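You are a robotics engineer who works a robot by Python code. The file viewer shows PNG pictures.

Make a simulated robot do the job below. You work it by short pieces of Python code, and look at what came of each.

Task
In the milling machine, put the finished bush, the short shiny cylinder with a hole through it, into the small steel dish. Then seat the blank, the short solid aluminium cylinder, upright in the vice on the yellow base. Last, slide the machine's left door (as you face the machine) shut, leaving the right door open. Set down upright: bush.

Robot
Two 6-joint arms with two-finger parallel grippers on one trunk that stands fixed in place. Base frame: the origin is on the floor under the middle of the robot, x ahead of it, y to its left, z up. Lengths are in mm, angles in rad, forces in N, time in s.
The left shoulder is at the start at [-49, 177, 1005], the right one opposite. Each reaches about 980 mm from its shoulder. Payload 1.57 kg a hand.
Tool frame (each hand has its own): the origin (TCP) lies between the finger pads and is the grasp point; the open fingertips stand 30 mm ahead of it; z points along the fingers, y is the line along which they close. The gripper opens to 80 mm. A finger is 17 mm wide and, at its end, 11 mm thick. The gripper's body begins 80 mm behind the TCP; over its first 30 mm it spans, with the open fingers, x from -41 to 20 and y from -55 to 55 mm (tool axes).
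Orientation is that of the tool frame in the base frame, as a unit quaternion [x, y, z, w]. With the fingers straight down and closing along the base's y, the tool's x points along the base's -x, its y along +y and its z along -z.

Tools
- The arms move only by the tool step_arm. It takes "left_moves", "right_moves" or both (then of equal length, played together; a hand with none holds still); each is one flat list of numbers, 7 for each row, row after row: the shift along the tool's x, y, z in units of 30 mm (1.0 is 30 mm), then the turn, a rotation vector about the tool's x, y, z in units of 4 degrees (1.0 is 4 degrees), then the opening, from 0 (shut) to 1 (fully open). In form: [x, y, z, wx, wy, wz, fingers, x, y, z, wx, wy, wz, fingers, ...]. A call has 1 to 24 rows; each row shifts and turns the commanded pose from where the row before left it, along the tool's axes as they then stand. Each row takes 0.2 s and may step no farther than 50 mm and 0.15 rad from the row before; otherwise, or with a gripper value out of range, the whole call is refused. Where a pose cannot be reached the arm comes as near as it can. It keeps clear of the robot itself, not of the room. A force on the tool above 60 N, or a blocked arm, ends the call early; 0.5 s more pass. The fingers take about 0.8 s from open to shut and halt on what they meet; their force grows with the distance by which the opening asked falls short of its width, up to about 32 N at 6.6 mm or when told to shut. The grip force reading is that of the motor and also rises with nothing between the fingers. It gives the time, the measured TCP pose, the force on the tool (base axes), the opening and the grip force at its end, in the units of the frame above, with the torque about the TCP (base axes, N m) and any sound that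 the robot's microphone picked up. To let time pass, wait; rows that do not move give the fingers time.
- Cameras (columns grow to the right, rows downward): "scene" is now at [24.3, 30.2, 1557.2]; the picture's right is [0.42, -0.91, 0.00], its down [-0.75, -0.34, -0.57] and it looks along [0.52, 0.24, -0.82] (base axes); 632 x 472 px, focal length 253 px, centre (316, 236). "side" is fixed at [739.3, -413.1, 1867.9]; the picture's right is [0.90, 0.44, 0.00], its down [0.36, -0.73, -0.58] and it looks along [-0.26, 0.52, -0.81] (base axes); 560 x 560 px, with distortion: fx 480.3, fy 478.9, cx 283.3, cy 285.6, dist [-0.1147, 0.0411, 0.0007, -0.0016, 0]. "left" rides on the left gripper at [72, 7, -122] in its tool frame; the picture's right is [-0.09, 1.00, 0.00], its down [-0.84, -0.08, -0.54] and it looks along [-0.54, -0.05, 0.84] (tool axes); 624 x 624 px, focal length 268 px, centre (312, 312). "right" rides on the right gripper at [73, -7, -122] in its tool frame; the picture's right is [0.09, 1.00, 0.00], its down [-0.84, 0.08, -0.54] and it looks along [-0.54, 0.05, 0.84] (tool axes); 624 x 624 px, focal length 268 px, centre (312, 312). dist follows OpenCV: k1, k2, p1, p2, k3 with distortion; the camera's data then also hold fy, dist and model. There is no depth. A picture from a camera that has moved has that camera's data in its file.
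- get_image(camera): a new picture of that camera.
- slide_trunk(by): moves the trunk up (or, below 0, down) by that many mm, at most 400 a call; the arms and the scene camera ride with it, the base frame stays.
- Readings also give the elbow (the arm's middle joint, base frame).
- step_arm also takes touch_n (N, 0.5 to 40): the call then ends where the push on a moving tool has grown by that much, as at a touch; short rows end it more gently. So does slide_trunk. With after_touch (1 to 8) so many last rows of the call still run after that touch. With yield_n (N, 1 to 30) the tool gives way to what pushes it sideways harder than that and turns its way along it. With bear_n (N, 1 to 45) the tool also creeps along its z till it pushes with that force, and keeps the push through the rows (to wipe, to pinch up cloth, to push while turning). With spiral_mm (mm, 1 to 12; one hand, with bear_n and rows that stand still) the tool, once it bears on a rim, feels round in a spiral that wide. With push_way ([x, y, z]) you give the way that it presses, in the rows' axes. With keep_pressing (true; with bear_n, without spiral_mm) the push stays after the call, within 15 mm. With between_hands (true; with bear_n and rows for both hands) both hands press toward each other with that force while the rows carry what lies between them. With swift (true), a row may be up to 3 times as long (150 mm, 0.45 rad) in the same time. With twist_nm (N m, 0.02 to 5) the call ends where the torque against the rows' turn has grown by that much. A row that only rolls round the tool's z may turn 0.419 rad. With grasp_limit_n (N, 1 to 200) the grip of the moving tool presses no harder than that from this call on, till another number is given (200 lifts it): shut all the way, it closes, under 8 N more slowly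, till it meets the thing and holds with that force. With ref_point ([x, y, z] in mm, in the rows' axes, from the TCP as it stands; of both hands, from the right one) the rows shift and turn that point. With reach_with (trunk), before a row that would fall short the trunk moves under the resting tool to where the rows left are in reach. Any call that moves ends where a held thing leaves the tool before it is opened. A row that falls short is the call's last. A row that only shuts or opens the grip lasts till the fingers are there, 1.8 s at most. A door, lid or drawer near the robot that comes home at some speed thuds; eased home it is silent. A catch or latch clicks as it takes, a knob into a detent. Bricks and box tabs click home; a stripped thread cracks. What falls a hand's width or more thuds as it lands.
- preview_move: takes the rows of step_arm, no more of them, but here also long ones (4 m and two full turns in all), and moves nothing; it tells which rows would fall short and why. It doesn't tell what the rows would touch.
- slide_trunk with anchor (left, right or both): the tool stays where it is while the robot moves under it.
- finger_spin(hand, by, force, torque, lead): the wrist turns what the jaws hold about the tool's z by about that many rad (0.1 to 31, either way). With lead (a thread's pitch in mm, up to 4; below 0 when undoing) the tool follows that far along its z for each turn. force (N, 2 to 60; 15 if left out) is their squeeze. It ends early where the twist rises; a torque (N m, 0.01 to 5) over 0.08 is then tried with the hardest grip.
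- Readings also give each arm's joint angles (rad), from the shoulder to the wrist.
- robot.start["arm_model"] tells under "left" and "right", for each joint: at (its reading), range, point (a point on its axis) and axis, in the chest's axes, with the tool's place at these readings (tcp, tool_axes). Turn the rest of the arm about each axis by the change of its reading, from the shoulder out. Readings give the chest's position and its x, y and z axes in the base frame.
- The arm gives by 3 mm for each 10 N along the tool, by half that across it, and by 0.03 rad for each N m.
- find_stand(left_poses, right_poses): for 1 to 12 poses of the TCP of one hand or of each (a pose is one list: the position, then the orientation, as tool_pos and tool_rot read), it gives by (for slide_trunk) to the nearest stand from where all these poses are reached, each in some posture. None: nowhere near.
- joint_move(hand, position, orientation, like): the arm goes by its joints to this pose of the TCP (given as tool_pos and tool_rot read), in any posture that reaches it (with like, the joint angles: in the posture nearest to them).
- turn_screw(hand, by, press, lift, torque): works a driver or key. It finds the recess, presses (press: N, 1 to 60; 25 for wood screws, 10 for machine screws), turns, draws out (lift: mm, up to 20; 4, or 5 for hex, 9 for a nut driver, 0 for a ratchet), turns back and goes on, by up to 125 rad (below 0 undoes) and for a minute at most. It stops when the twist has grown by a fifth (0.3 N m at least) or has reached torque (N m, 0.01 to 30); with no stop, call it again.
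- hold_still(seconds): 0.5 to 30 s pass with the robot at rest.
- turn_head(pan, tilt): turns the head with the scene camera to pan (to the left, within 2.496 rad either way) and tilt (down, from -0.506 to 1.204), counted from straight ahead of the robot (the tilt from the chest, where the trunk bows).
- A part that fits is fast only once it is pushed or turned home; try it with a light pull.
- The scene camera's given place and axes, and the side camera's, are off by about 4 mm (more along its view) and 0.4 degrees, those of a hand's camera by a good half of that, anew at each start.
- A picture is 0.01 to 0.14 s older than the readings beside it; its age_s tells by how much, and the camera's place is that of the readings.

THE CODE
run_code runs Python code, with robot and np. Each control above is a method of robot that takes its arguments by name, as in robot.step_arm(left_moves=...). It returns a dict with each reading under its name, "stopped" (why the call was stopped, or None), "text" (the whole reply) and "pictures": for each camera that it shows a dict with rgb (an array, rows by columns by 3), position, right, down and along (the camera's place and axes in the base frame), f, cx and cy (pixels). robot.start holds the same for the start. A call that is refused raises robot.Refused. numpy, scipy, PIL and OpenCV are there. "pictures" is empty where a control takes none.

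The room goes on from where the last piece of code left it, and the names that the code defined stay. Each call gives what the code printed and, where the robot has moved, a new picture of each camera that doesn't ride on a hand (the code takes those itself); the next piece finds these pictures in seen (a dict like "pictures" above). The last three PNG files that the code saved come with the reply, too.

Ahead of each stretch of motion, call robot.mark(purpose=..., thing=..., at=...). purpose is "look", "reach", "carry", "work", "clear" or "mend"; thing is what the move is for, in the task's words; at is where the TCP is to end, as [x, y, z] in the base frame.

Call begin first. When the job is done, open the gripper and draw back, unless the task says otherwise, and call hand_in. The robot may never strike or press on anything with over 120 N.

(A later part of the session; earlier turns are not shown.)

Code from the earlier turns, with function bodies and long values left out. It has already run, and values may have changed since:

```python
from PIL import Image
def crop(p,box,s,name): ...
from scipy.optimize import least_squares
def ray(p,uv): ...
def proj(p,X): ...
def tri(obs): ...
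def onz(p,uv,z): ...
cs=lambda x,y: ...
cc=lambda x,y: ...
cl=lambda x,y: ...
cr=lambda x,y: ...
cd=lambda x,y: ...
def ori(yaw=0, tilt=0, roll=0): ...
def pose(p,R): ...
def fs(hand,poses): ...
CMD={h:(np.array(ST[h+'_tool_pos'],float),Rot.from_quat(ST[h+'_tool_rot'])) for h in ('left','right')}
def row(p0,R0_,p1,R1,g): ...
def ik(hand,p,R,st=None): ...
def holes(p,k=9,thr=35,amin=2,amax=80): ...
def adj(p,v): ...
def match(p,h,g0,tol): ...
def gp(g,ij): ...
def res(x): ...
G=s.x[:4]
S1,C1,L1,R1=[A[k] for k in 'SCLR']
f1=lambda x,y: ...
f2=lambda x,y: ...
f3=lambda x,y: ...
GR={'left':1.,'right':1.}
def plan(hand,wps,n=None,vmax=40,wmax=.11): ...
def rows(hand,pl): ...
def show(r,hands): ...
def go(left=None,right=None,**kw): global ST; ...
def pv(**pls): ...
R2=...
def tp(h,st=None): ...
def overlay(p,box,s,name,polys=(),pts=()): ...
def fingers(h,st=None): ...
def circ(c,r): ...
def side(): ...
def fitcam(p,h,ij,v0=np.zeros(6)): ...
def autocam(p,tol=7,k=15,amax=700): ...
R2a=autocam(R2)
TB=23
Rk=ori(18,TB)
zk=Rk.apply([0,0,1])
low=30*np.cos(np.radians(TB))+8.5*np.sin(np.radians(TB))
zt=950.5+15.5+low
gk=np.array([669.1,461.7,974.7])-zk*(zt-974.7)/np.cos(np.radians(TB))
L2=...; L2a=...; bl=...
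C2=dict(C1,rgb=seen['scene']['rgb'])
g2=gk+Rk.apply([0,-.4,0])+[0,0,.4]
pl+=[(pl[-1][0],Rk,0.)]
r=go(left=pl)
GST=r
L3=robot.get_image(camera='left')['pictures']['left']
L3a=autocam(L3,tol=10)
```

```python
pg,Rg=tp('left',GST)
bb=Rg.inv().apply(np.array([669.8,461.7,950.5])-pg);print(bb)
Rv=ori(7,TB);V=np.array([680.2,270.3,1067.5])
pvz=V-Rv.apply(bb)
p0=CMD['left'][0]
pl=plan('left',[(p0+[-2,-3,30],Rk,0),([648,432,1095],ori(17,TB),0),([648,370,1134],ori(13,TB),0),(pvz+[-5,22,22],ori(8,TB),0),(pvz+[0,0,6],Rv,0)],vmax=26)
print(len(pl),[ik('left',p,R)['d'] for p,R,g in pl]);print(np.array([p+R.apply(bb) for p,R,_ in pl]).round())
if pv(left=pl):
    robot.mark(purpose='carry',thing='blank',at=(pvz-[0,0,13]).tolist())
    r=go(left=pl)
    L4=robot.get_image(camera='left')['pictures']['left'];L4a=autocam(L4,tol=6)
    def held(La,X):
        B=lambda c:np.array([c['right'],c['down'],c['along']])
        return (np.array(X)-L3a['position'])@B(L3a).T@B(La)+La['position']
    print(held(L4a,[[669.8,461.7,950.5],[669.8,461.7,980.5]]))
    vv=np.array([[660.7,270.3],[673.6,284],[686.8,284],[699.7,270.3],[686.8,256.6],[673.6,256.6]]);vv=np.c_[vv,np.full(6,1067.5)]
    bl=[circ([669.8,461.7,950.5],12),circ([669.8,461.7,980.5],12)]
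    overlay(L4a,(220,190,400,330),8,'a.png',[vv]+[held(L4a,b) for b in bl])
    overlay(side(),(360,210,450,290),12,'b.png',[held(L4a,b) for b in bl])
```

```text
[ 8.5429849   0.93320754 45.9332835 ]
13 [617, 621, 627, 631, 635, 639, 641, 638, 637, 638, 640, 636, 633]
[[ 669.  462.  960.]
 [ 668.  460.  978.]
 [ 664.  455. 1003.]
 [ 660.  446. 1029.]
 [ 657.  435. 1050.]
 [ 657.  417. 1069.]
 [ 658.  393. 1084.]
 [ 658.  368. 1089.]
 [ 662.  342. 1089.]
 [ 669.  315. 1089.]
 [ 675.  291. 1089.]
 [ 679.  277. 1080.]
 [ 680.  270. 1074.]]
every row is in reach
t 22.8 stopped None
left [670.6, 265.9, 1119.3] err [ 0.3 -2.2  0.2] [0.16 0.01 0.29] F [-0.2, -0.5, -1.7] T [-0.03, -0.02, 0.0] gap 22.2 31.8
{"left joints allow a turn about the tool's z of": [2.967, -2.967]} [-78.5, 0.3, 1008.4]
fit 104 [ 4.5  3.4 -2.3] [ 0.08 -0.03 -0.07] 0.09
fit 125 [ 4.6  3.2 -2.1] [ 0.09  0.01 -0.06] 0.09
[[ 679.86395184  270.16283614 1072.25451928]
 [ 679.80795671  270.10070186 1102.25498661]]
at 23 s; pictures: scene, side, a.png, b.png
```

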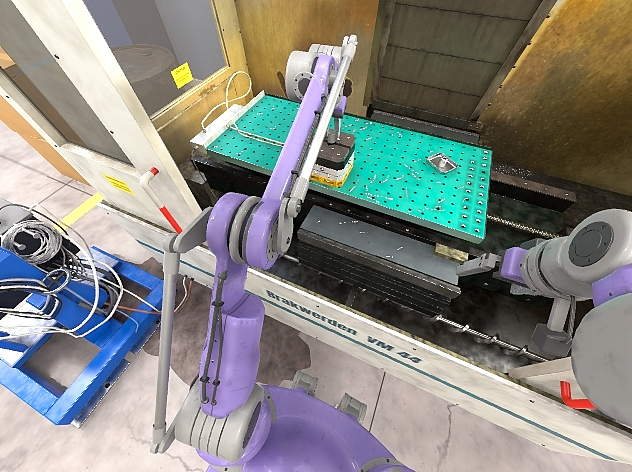

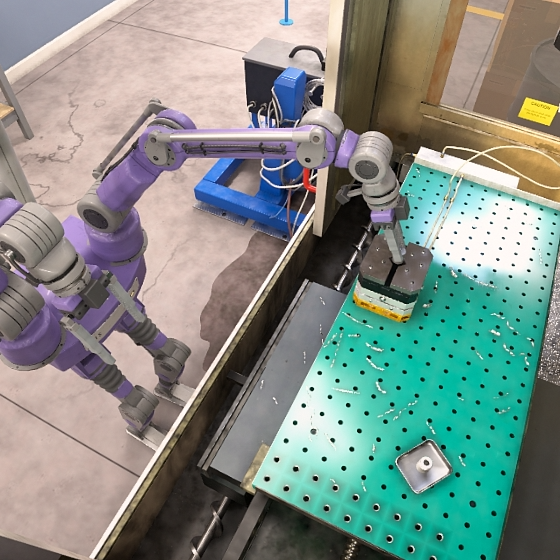

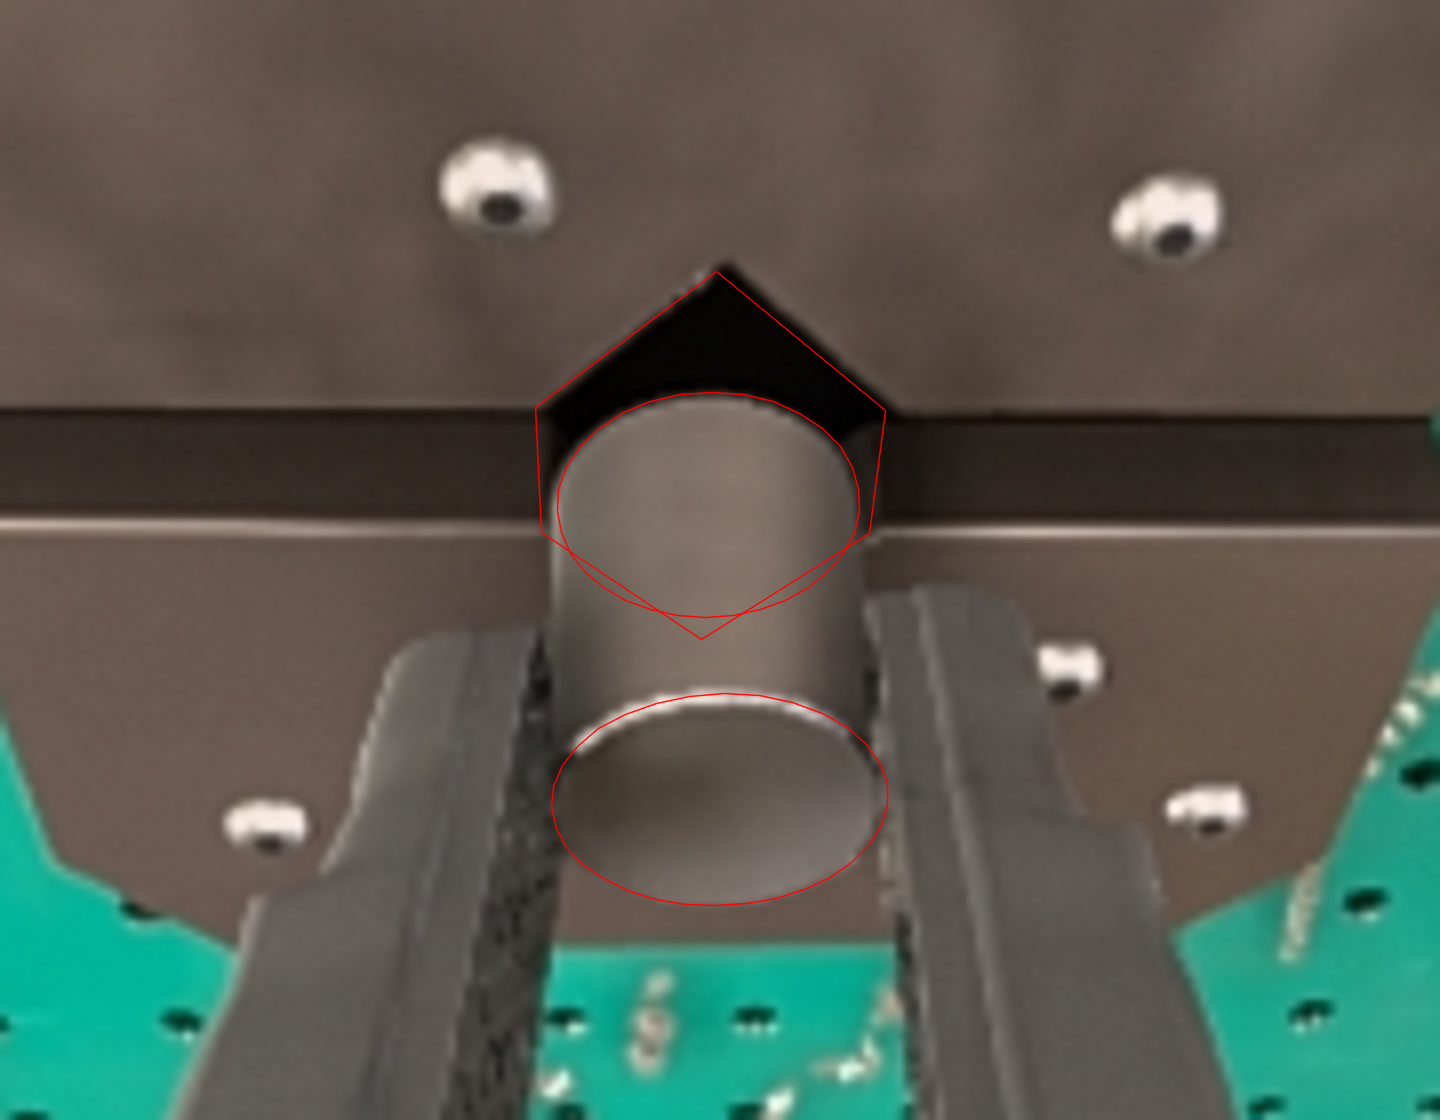

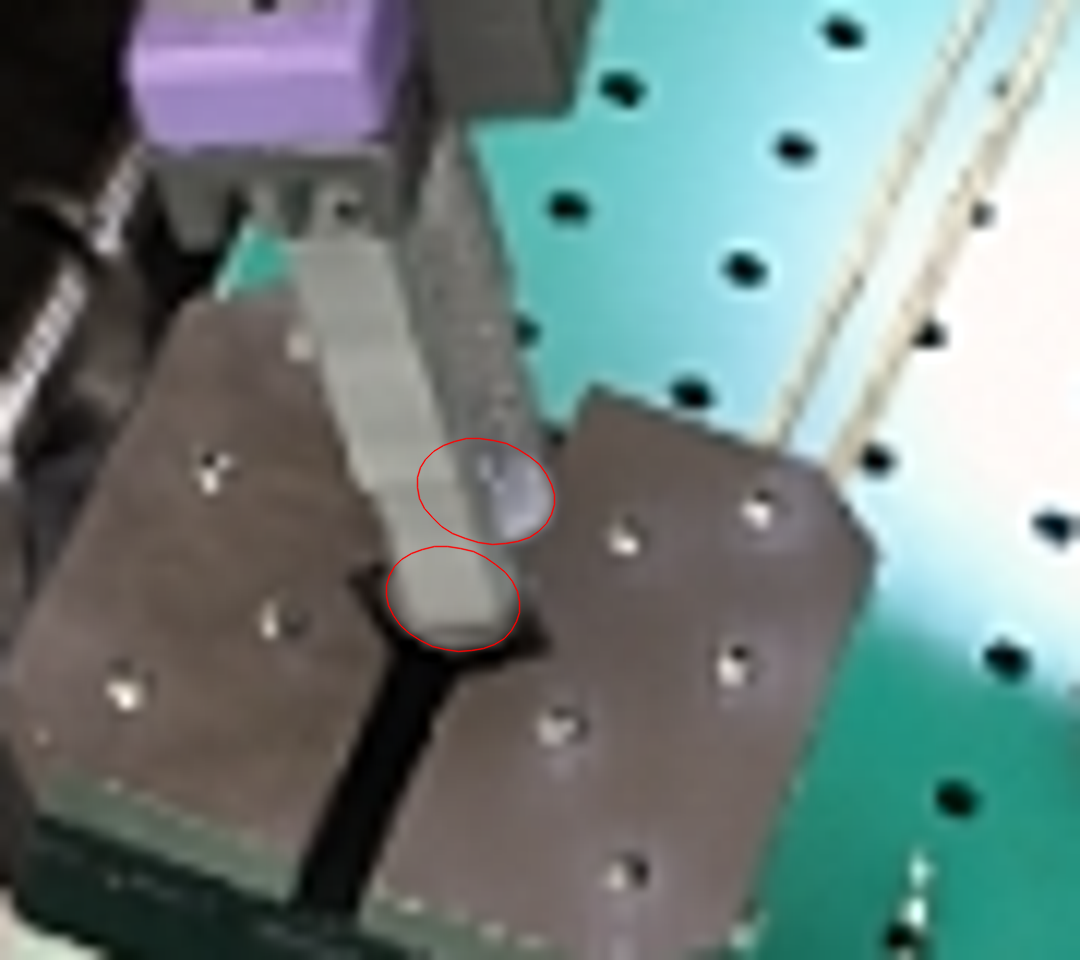

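```python
p,R=CMD['left'];pA=p.copy()
r=go(left=[(p+[0,.7,-d],R,0.) for d in (2.5,5.5,9,12.5,15,17,18.2,19.2,20.2,21)],touch_n=3.5)
L5=robot.get_image(camera='left')['pictures']['left'];L5a=autocam(L5,tol=6)
print(held(L5a,[[669.8,461.7,950.5],[669.8,461.7,980.5]]))
overlay(L5a,(220,200,400,340),8,'a.png',[vv]+[held(L5a,b) for b in bl])
overlay(side(),(360,210,450,290),12,'b.png')
```

```text
t 25.1 stopped None
left [669.7, 267.9, 1098.8] err [-0.6 -0.9  0.7] [0.13 0.01 0.4 ] F [0.4, 0.8, -0.6] T [0.01, 0.0, -0.02] gap 22.2 32.3
{"left joints allow a turn about the tool's z of": [2.967, -2.967]} [-78.5, 0.3, 1008.4]
fit 99 [ 4.7  3.2 -1.8] [0.14 0.13 0.  ] 0.1
fit 116 [ 4.7  3.2 -1.8] [ 0.14  0.13 -0.01] 0.08
[[ 680.2385664   270.42303563 1052.51094705]
 [ 680.20751056  270.3751569  1082.51306202]]
at 25 s; pictures: scene, side, a.png, b.png
```

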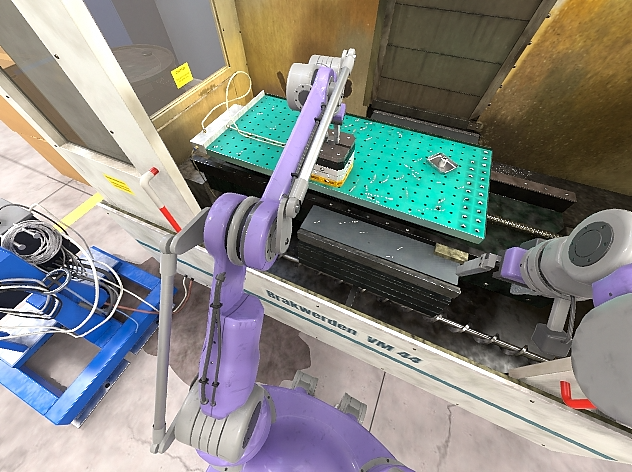

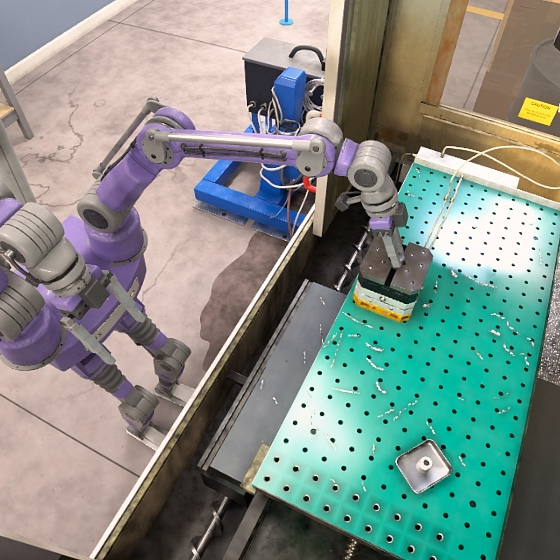

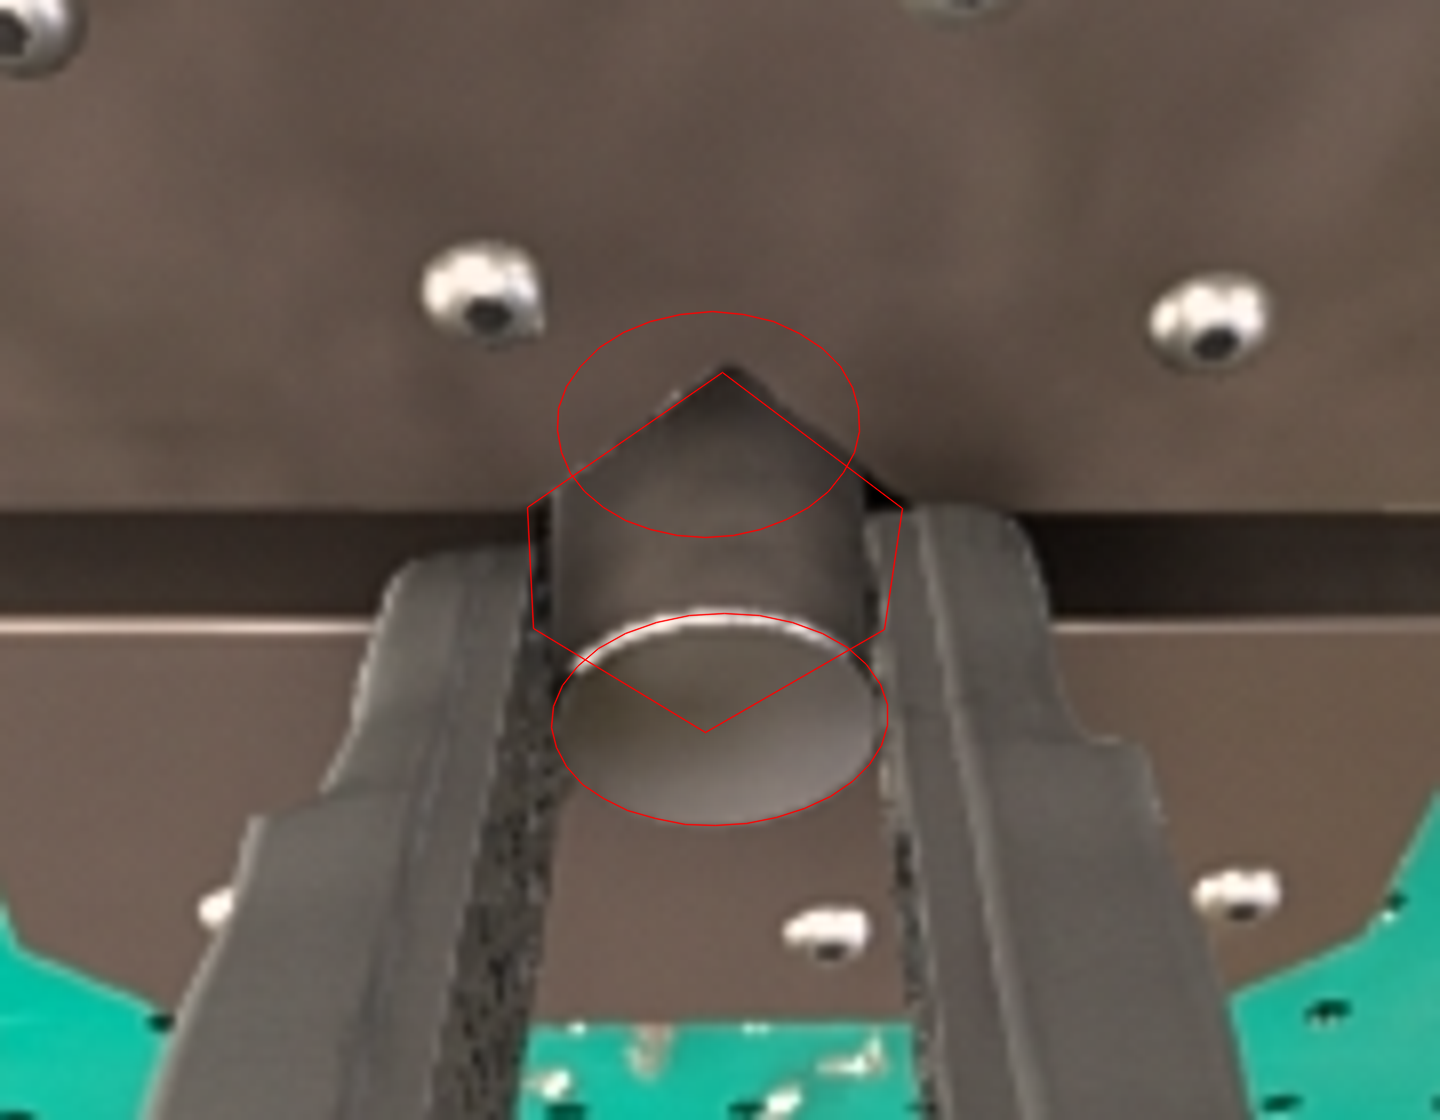

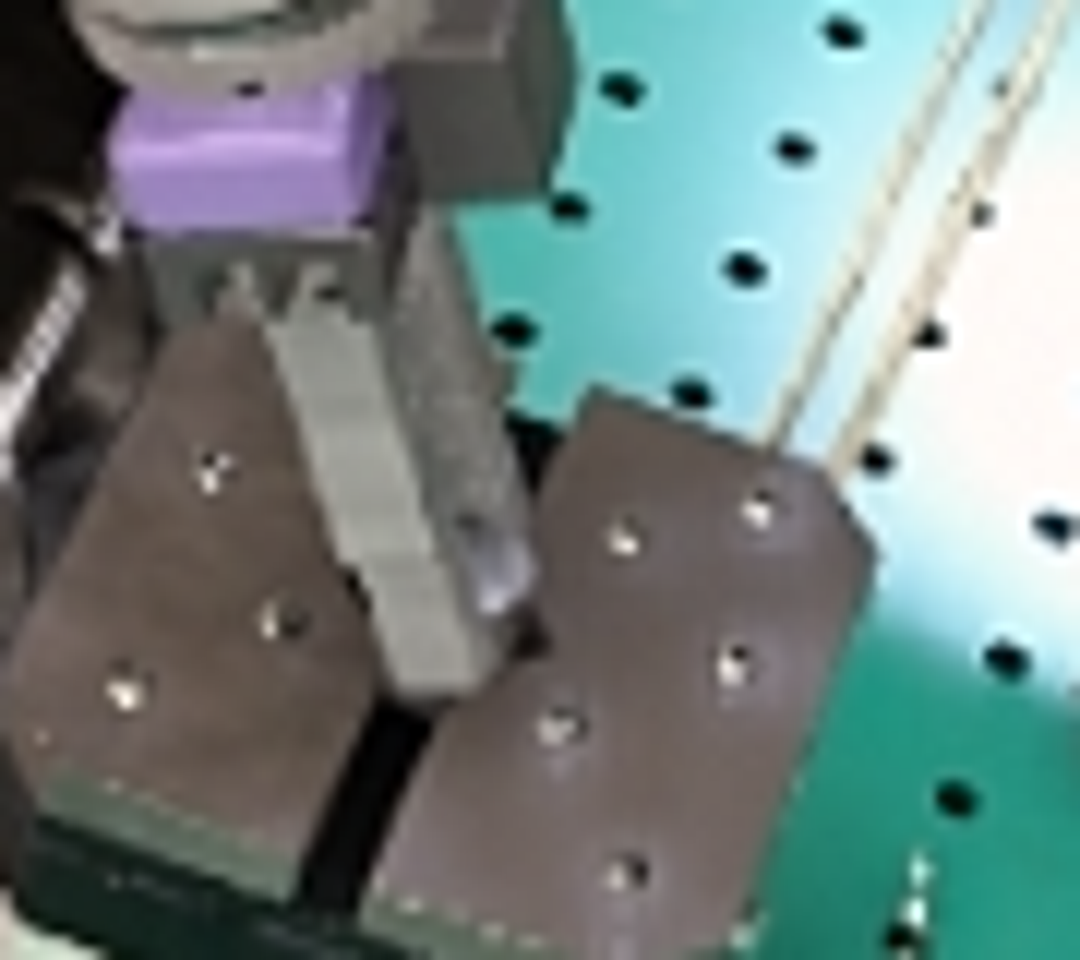

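```python
def ony(p,uv,y):
    o,d=ray(p,uv);return o+d*(y-o[1])/d[1]
def onx(p,uv,x):
    o,d=ray(p,uv);return o+d*(x-o[0])/d[0]
print(ony(S1,(350+765/14,235+138/14),334.5), onz(S1,(350+700/14,235+55/14),1067.5))
def gam(p,g=.45): return dict(p,rgb=(255*(p['rgb']/255.)**g).astype(np.uint8))
overlay(gam(R2a),(425,335,525,395),14,'a.png')
ims=[np.array(Image.fromarray(p['rgb']).crop((280,260,340,315)).resize((600,550),Image.BICUBIC)) for p in (L3,L4,L5)]
Image.fromarray(np.hstack(ims)).save('b.png')
print(proj(L3a,[680,334,1055]),proj(L2a,[680,334,1055]))
ims=[np.array(Image.fromarray(gam(p)['rgb']).crop((0,200,200,500)).resize((800,1200),Image.BICUBIC)) for p in (L2,L3)]
Image.fromarray(np.hstack(ims)).save('c.png')
for p in (L3,L4,L5):
    print(p['rgb'][272:282,308:313,1].mean(1).round(), p['rgb'][300:308,308:313,0].mean(1).round())
```

```text
[ 678.98662195  334.5        1053.82861506] [ 665.31807723  333.96397713 1067.5       ]
[-48.47142873 433.56784338] [ 34.38616988 363.55969697]
[104. 105. 100. 106. 176. 215. 111.  88.  96.  99.] [127. 128. 120.  69.  34.  26.  23.  22.]
[115. 116. 115. 118. 171. 204. 103.  79.  83.  83.] [119. 123. 125. 104. 100. 102.  97.  83.]
[ 88.  89.  85.  91. 171. 216. 110.  84.  89.  88.] [130. 133. 135. 107. 102. 104. 105. 105.]
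at 25 s; pictures: a.png, b.png, c.png
```

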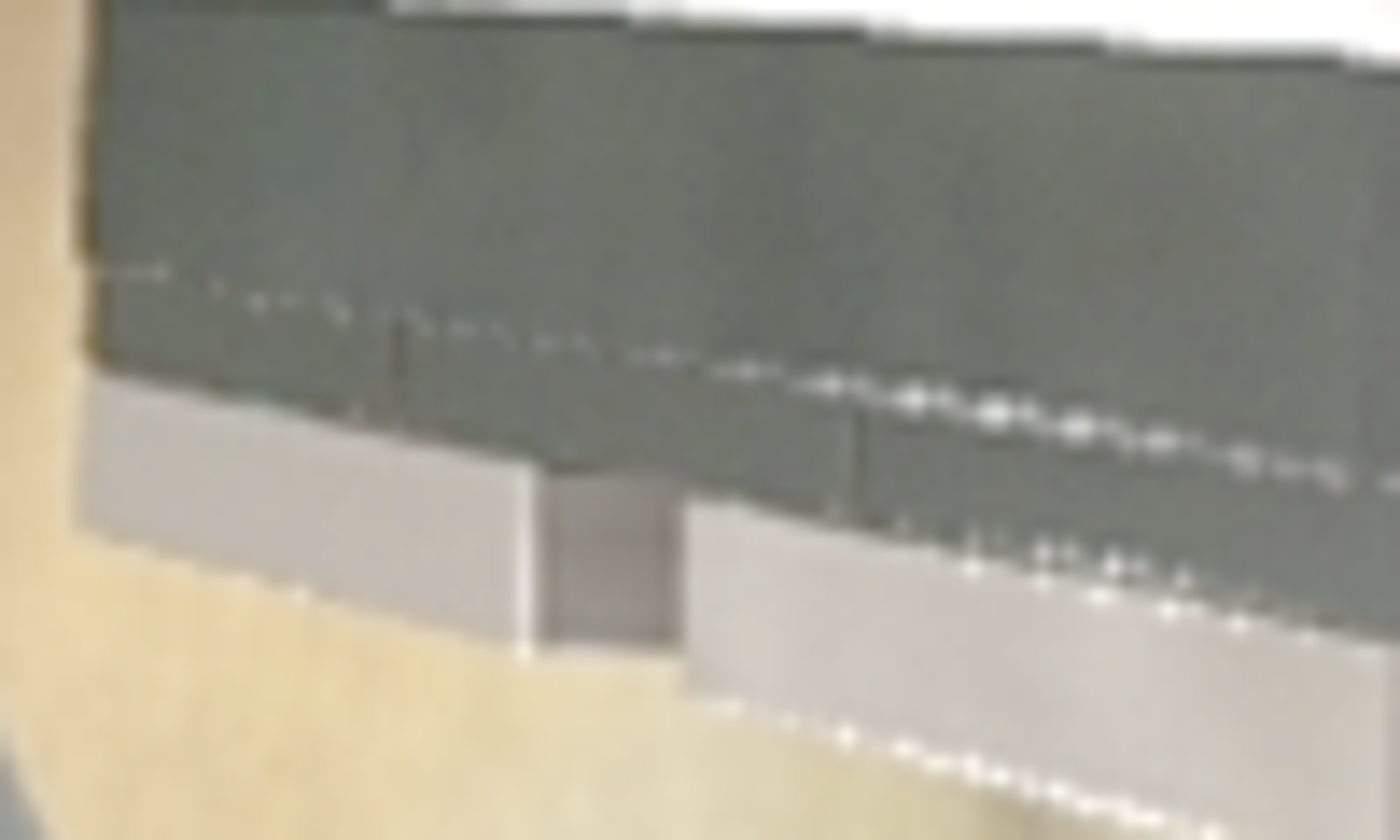

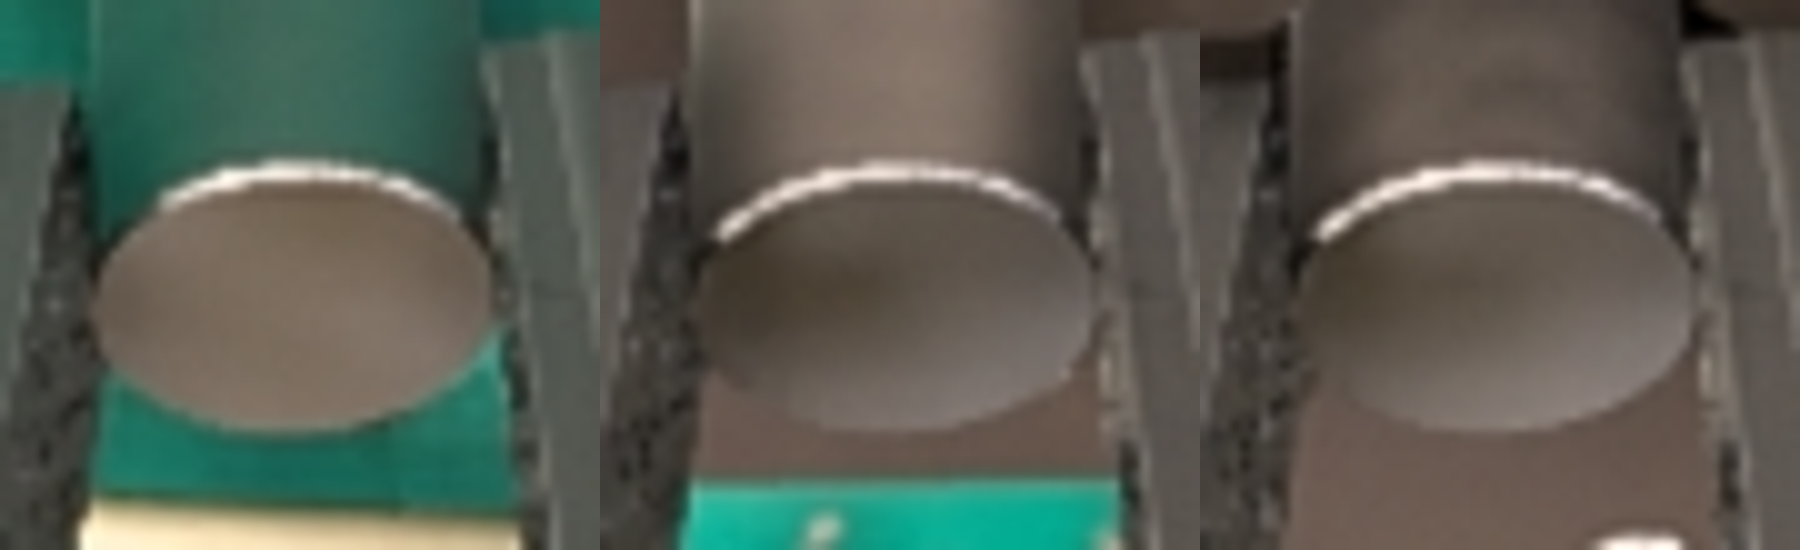

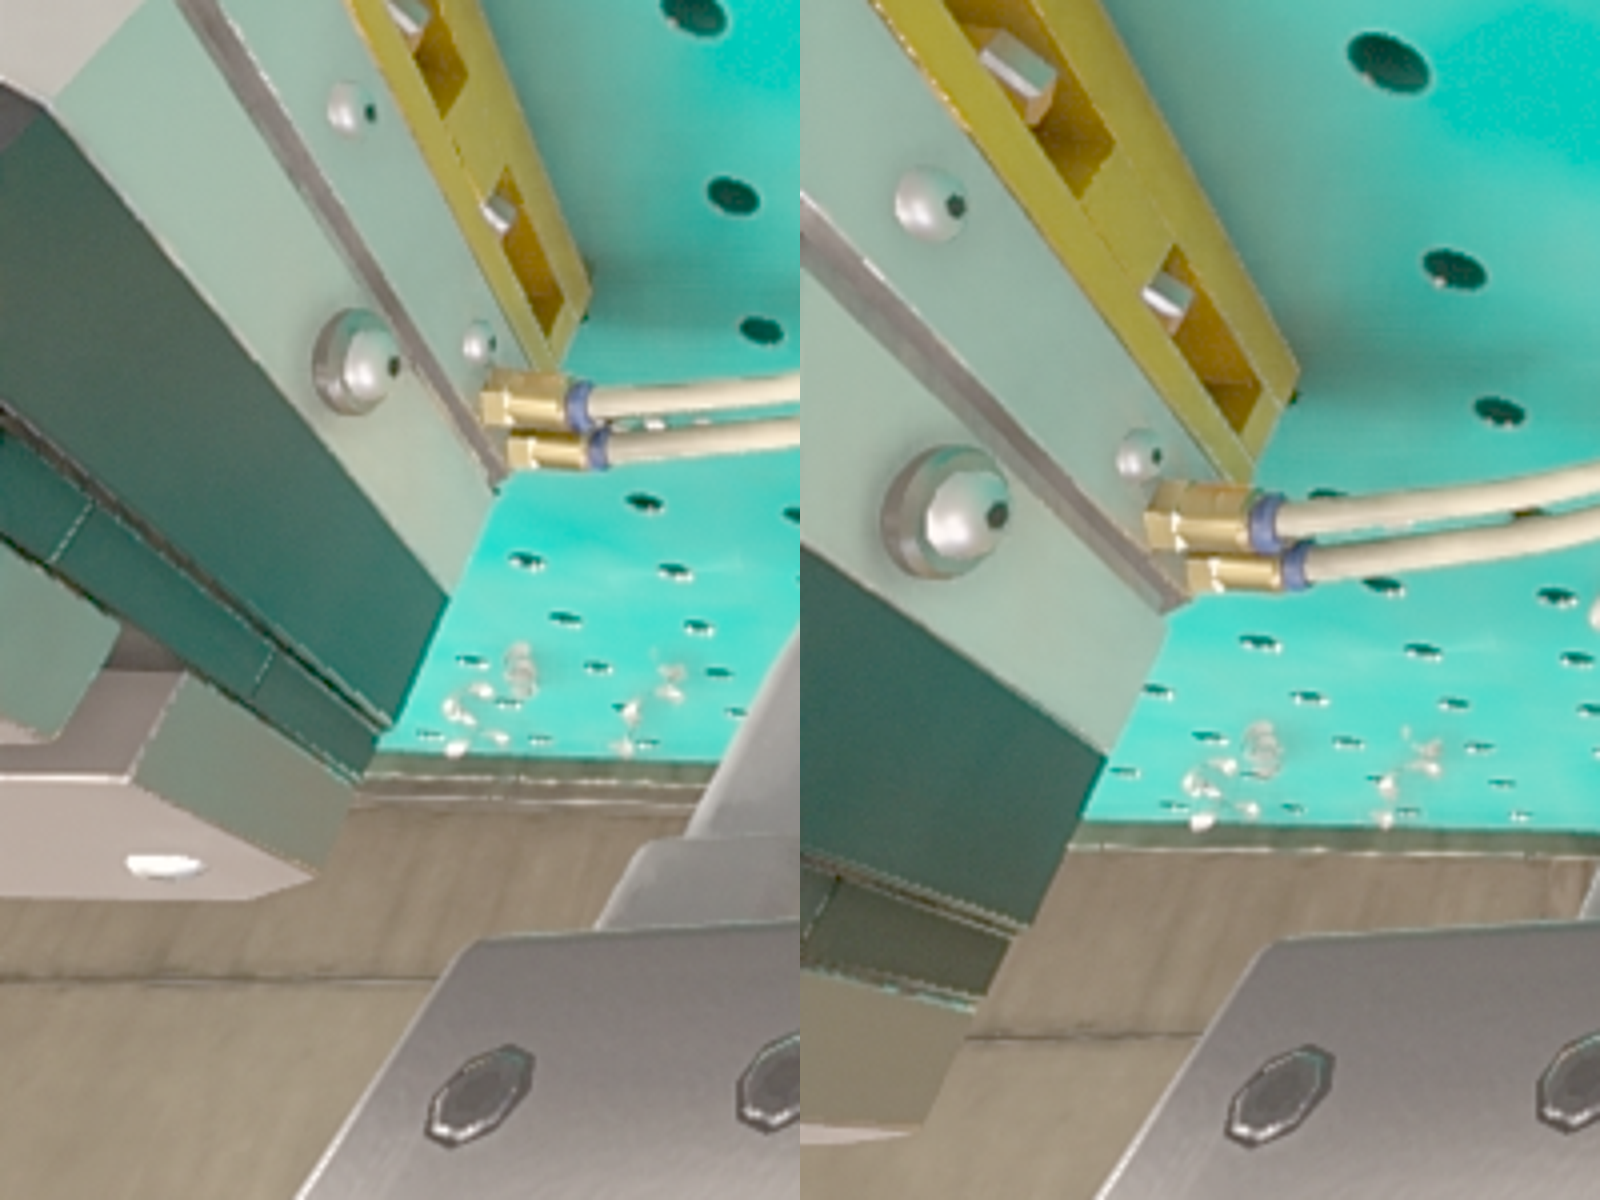

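```python
p,R=CMD['left'];pB=p.copy()
r=go(left=[(p+[0,.2,-d],R,0.) for d in (.8,1.6,2.4,3.2)],touch_n=3.5)
L6=robot.get_image(camera='left')['pictures']['left'];L6a=autocam(L6,tol=6)
print(held(L6a,[[669.8,461.7,950.5],[669.8,461.7,980.5]]))
overlay(L6a,(220,200,400,340),8,'a.png',[vv]+[held(L6a,b) for b in bl])
```

```text
t 26.1 stopped stopped in row 3 (left hand): the force on the tool changed by as much as was asked; the commanded pose now lies on the row's line, as far along as the tool got
left [669.6, 267.6, 1098.8] err [-0.7 -1.4  3.9] [0.16 0.01 0.29] F [-0.9, -0.2, -0.6] T [0.0, -0.02, 0.02] gap 22.2 31.6
{"left joints allow a turn about the tool's z of": [2.967, -2.967], 'stopped in row 3 (left hand)': "the force on the tool changed by as much as was asked; the commanded pose now lies on the row's line, as far along as the tool got"} [-78.6, 0.3, 1008.4]
fit 101 [ 4.3  3.3 -2.7] [0.14 0.1  0.  ] 0.09
fit 115 [ 4.3  3.3 -2.7] [0.14 0.1  0.01] 0.08
[[ 679.89168883  270.16231328 1051.6849223 ]
 [ 679.85585154  270.1143377  1081.68543438]]
at 26 s; pictures: scene, side, a.png
```

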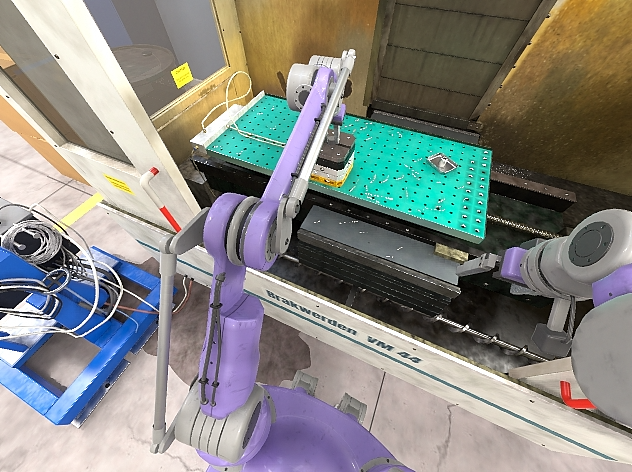

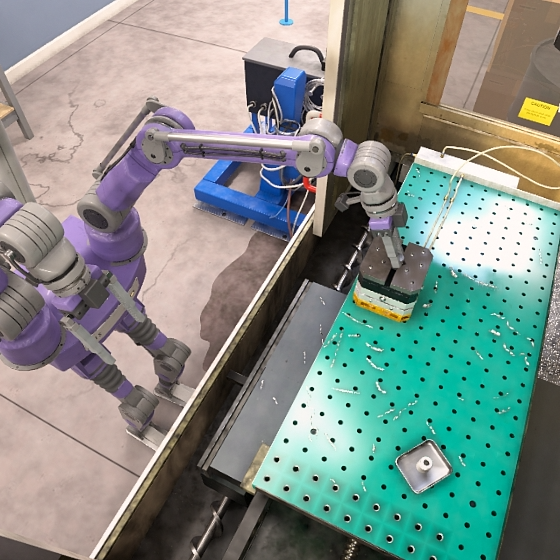

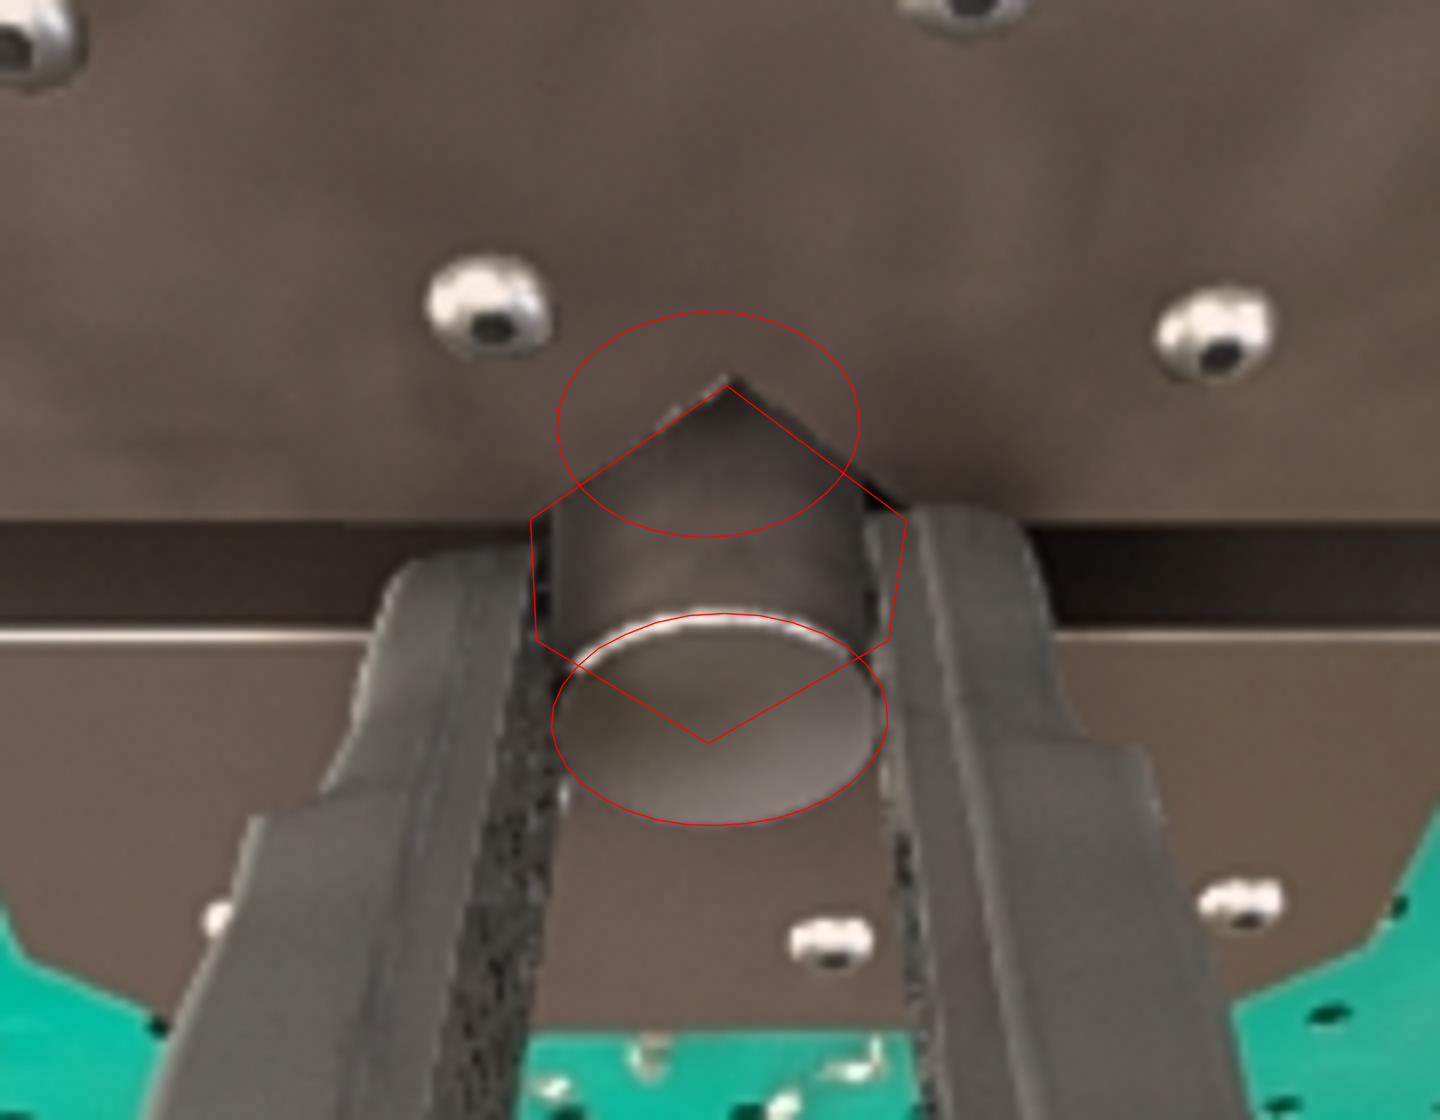

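```python
CMD['left']=(pB+[0,0,-.3],Rv)
overlay(C2,(100,130,230,260),8,'a.png')
overlay(C2,(490,340,632,440),8,'b.png')
overlay(S1,(290,95,350,245),8,'c.png')
```

```text
at 26 s; pictures: a.png, b.png, c.png
```

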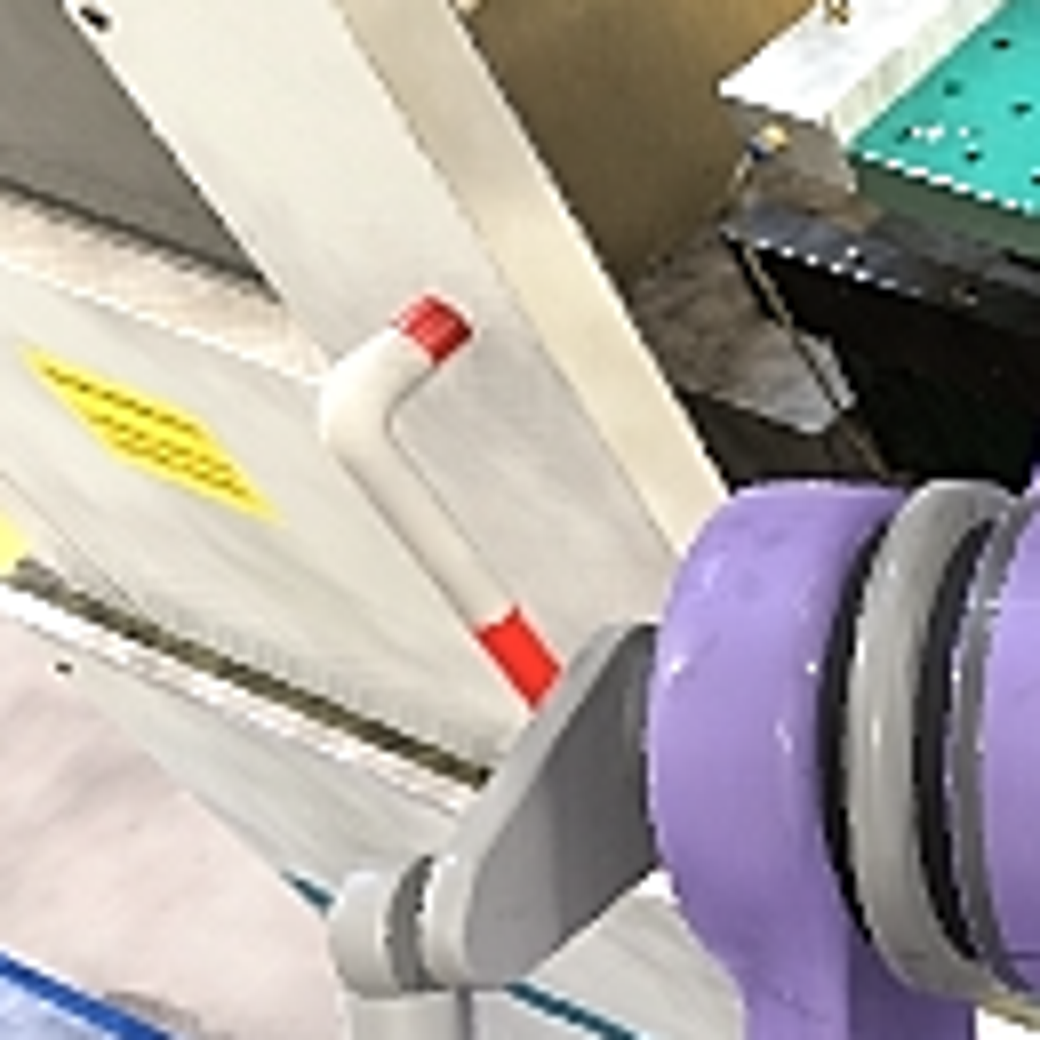

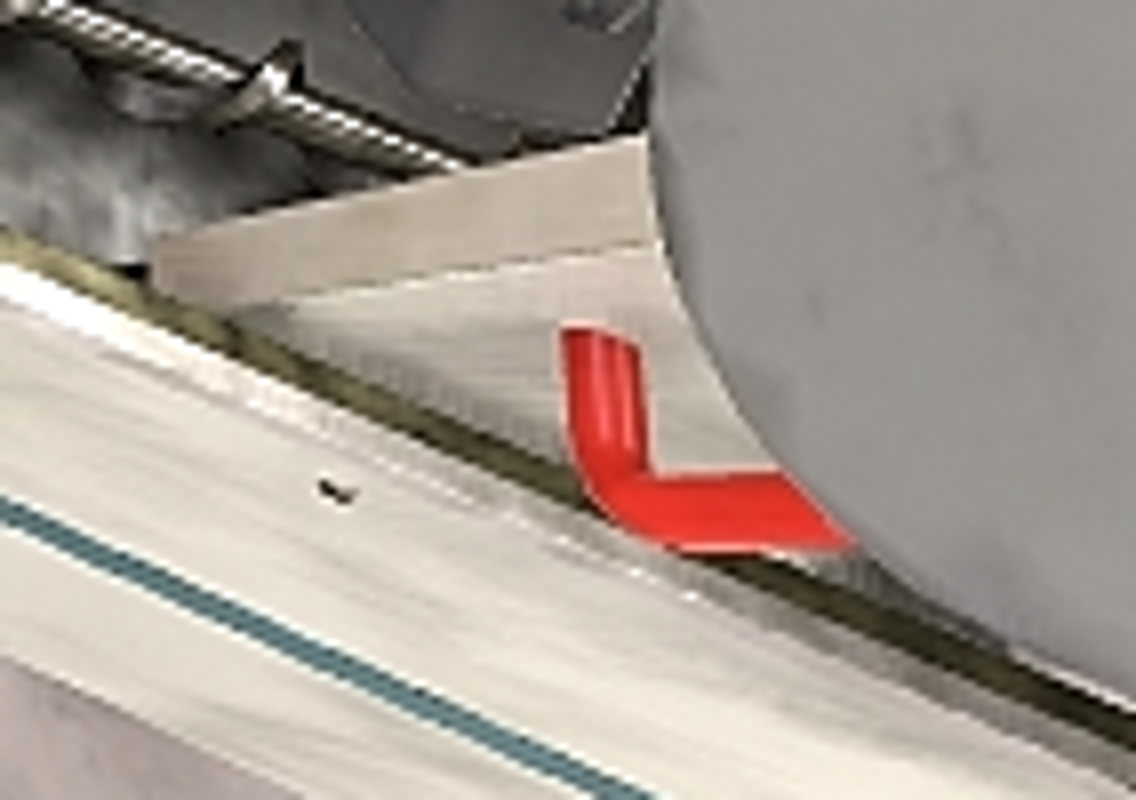

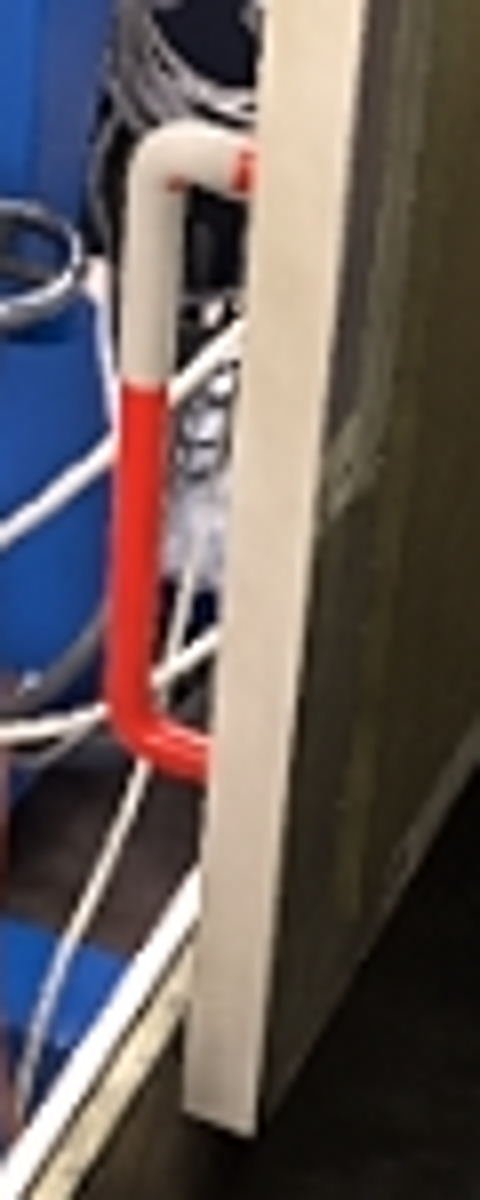

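```python
fa=lambda x,y:(100+x/8,130+y/8);fb=lambda x,y:(490+x/8,340+y/8);fc=lambda x,y:(290+x/8,95+y/8);fl=lambda x,y:(400+x/5,110+y/5);fr=lambda x,y:(x/5,40+y/5)
print('red/white',tri([(C2,fa(497,613)),(S1,fc(144,378)),(L1,fl(698,253))]))
print('top corner',tri([(C2,fa(338,420)),(S1,fc(158,140)),(L1,fl(985,272))]))
print('top root',tri([(C2,fa(450,314)),(L1,fl(903,487))]))
print('bottom corner',tri([(S1,fc(124,738)),(L1,fl(420,228))]))
print('dia',np.linalg.norm(ony(S1,fc(121,378),665)-ony(S1,fc(167,385),665)))
print('door corner',tri([(S1,fc(257,1135)),(L1,fl(157,393))]))
for a in ((340,0),(680,560)): print('edge',onx(C2,fa(*a),347))
print('right handle root',tri([(C2,fb(600,338)),(R1,fr(238,380))]))
print('right door edge',onx(C2,fb(650,240),347),onx(C2,fb(250,308),347))
print('sill',tri([(C2,fb(20,285)),(R1,fr(700,352))]))
for t in (30,35,40,45,50):
    R=ori(0,t);z=R.apply([0,0,1])
    for y in (665,400,177,130):
        print(t,y,ik('left',np.array([290,y,1050])-12*z,R))
```

```text
red/white (array([294. , 662.8, 974.5]), [[-0.3, -0.1], [-0.4, 0.4], [0.2, 0.6]])
top corner (array([ 292.7,  668.2, 1073.2]), [[-0.4, -0.3], [-0.3, 0.5], [0.3, 0.3]])
top root (array([ 346. ,  666.2, 1077.3]), [[-0.1, -0.0], [-0.2, 0.1]])
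bottom corner (array([293.8, 667.7, 793. ]), [[0.3, -0.2], [-0.5, -0.4]])
dia 18.816457888447232
door corner (array([380.9, 625.9, 634.1]), [[-0.1, 0.1], [0.1, 0.1]])
edge [ 347.          618.90195698 1210.67408755]
edge [347.         621.75222176 969.88921427]
right handle root (array([ 347.4, -542.1,  802. ]), [[0.0, -0.0], [0.0, -0.0]])
right door edge [ 347.         -495.8417416   884.97752247] [ 347.         -498.93860511  702.79156543]
sill (array([ 319.7, -419.2,  701.9]), [[-0.7, -0.2], [-0.9, -0.1]])
30 665 {'d': 504, 'q': [1.202, 0.328, 0.0, 1.733, 0.622, 1.349, -1.273], 'elbow': [33.0, 280.0, 1321.0], 'wrist': [174.0, 665.0, 1251.0]}
30 400 {'d': 334, 'q': [0.869, -0.361, 0.0, 1.722, 0.531, 1.166, -0.98], 'elbow': [-84.0, 84.0, 1333.0], 'wrist': [174.0, 400.0, 1251.0]}
30 177 {'d': 288, 'q': [0.001, -0.726, 0.0, 1.518, 0.0, 0.916, -0.001], 'elbow': [-241.0, 177.0, 1289.0], 'wrist': [174.0, 177.0, 1251.0]}
30 130 {'d': 289, 'q': [-0.244, -0.704, 0.0, 1.533, -0.183, 0.938, 0.304], 'elbow': [-228.0, 231.0, 1292.0], 'wrist': [174.0, 130.0, 1251.0]}
35 665 {'d': 492, 'q': [1.23, 0.32, 0.0, 1.778, 0.713, 1.343, -1.315], 'elbow': [30.0, 279.0, 1323.0], 'wrist': [157.0, 665.0, 1240.0]}
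35 400 {'d': 318, 'q': [0.911, -0.386, 0.0, 1.753, 0.627, 1.143, -1.051], 'elbow': [-86.0, 75.0, 1330.0], 'wrist': [157.0, 400.0, 1240.0]}
35 177 {'d': 271, 'q': [0.001, -0.787, 0.0, 1.513, 0.001, 0.828, -0.001], 'elbow': [-258.0, 177.0, 1276.0], 'wrist': [157.0, 177.0, 1240.0]}
35 130 {'d': 272, 'q': [-0.265, -0.763, 0.0, 1.531, -0.235, 0.86, 0.352], 'elbow': [-243.0, 239.0, 1280.0], 'wrist': [157.0, 130.0, 1240.0]}
40 665 {'d': 481, 'q': [1.256, 0.316, 0.0, 1.826, 0.805, 1.341, -1.355], 'elbow': [27.0, 278.0, 1324.0], 'wrist': [141.0, 665.0, 1228.0]}
40 400 {'d': 301, 'q': [0.952, -0.405, 0.0, 1.791, 0.727, 1.129, -1.123], 'elbow': [-85.0, 67.0, 1327.0], 'wrist': [141.0, 400.0, 1228.0]}
40 177 {'d': 253, 'q': [0.001, -0.848, 0.0, 1.51, 0.001, 0.741, -0.001], 'elbow': [-274.0, 177.0, 1263.0], 'wrist': [141.0, 177.0, 1228.0]}
40 130 {'d': 255, 'q': [-0.287, -0.82, 0.0, 1.532, -0.3, 0.785, 0.412], 'elbow': [-257.0, 248.0, 1268.0], 'wrist': [141.0, 130.0, 1228.0]}
45 665 {'d': 470, 'q': [1.281, 0.318, 0.0, 1.876, 0.896, 1.342, -1.391], 'elbow': [24.0, 280.0, 1324.0], 'wrist': [126.0, 665.0, 1214.0]}
45 400 {'d': 285, 'q': [0.992, -0.418, 0.0, 1.836, 0.83, 1.122, -1.192], 'elbow': [-83.0, 60.0, 1325.0], 'wrist': [126.0, 400.0, 1214.0]}
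45 177 {'d': 235, 'q': [0.001, -0.907, 0.0, 1.51, 0.001, 0.654, -0.001], 'elbow': [-289.0, 177.0, 1249.0], 'wrist': [126.0, 177.0, 1214.0]}
45 130 {'d': 237, 'q': [-0.311, -0.875, 0.0, 1.537, -0.38, 0.714, 0.486], 'elbow': [-269.0, 258.0, 1255.0], 'wrist': [126.0, 130.0, 1214.0]}
50 665 {'d': 459, 'q': [1.302, 0.325, 0.0, 1.929, 0.988, 1.345, -1.424], 'elbow': [23.0, 283.0, 1323.0], 'wrist': [112.0, 665.0, 1199.0]}
50 400 {'d': 268, 'q': [1.029, -0.422, 0.0, 1.888, 0.932, 1.121, -1.258], 'elbow': [-80.0, 56.0, 1324.0], 'wrist': [112.0, 400.0, 1199.0]}
50 177 {'d': 217, 'q': [0.001, -0.965, 0.0, 1.512, 0.001, 0.566, -0.001], 'elbow': [-303.0, 177.0, 1235.0], 'wrist': [112.0, 177.0, 1199.0]}
50 130 {'d': 218, 'q': [-0.336, -0.927, 0.0, 1.545, -0.478, 0.649, 0.577], 'elbow': [-279.0, 267.0, 1243.0], 'wrist': [112.0, 130.0, 1199.0]}
at 26 s; pictures: none, as the robot has not moved
```

```python
p,R=CMD['left'];GR['left']=.5
e=p+[-45,0,55]
robot.mark(purpose='clear',thing='blank',at=e.tolist())
pl=[(p,R,.5)]+plan('left',[(p+[-8,-1,25],R,.5),(e,R,.55)],n=4)
r=go(left=pl)
L7=robot.get_image(camera='left')['pictures']['left'];L7a=autocam(L7,tol=6)
b2=[circ([680,270.5,1083],12)]
overlay(L7a,(240,200,400,330),8,'a.png',b2)
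overlay(side(),(360,210,450,290),12,'b.png',b2)
```

```text
t 27.8 stopped None
left [624.3, 268.6, 1153.3] err [-1.  -0.2  0.5] [ 0.01 -0.11 -0.1 ] F [-0.8, 0.4, -0.6] T [0.0, 0.01, 0.01] gap 43.5 0.0
{"left joints allow a turn about the tool's z of": [2.967, -2.967]} [-78.5, 0.3, 1008.4]
fit 133 [ 3.3  3.  -2.9] [ 0.02 -0.06 -0.  ] 0.08
fit 132 [ 3.3  2.9 -2.8] [ 0.03 -0.06  0.01] 0.07
at 28 s; pictures: scene, side, a.png, b.png
```

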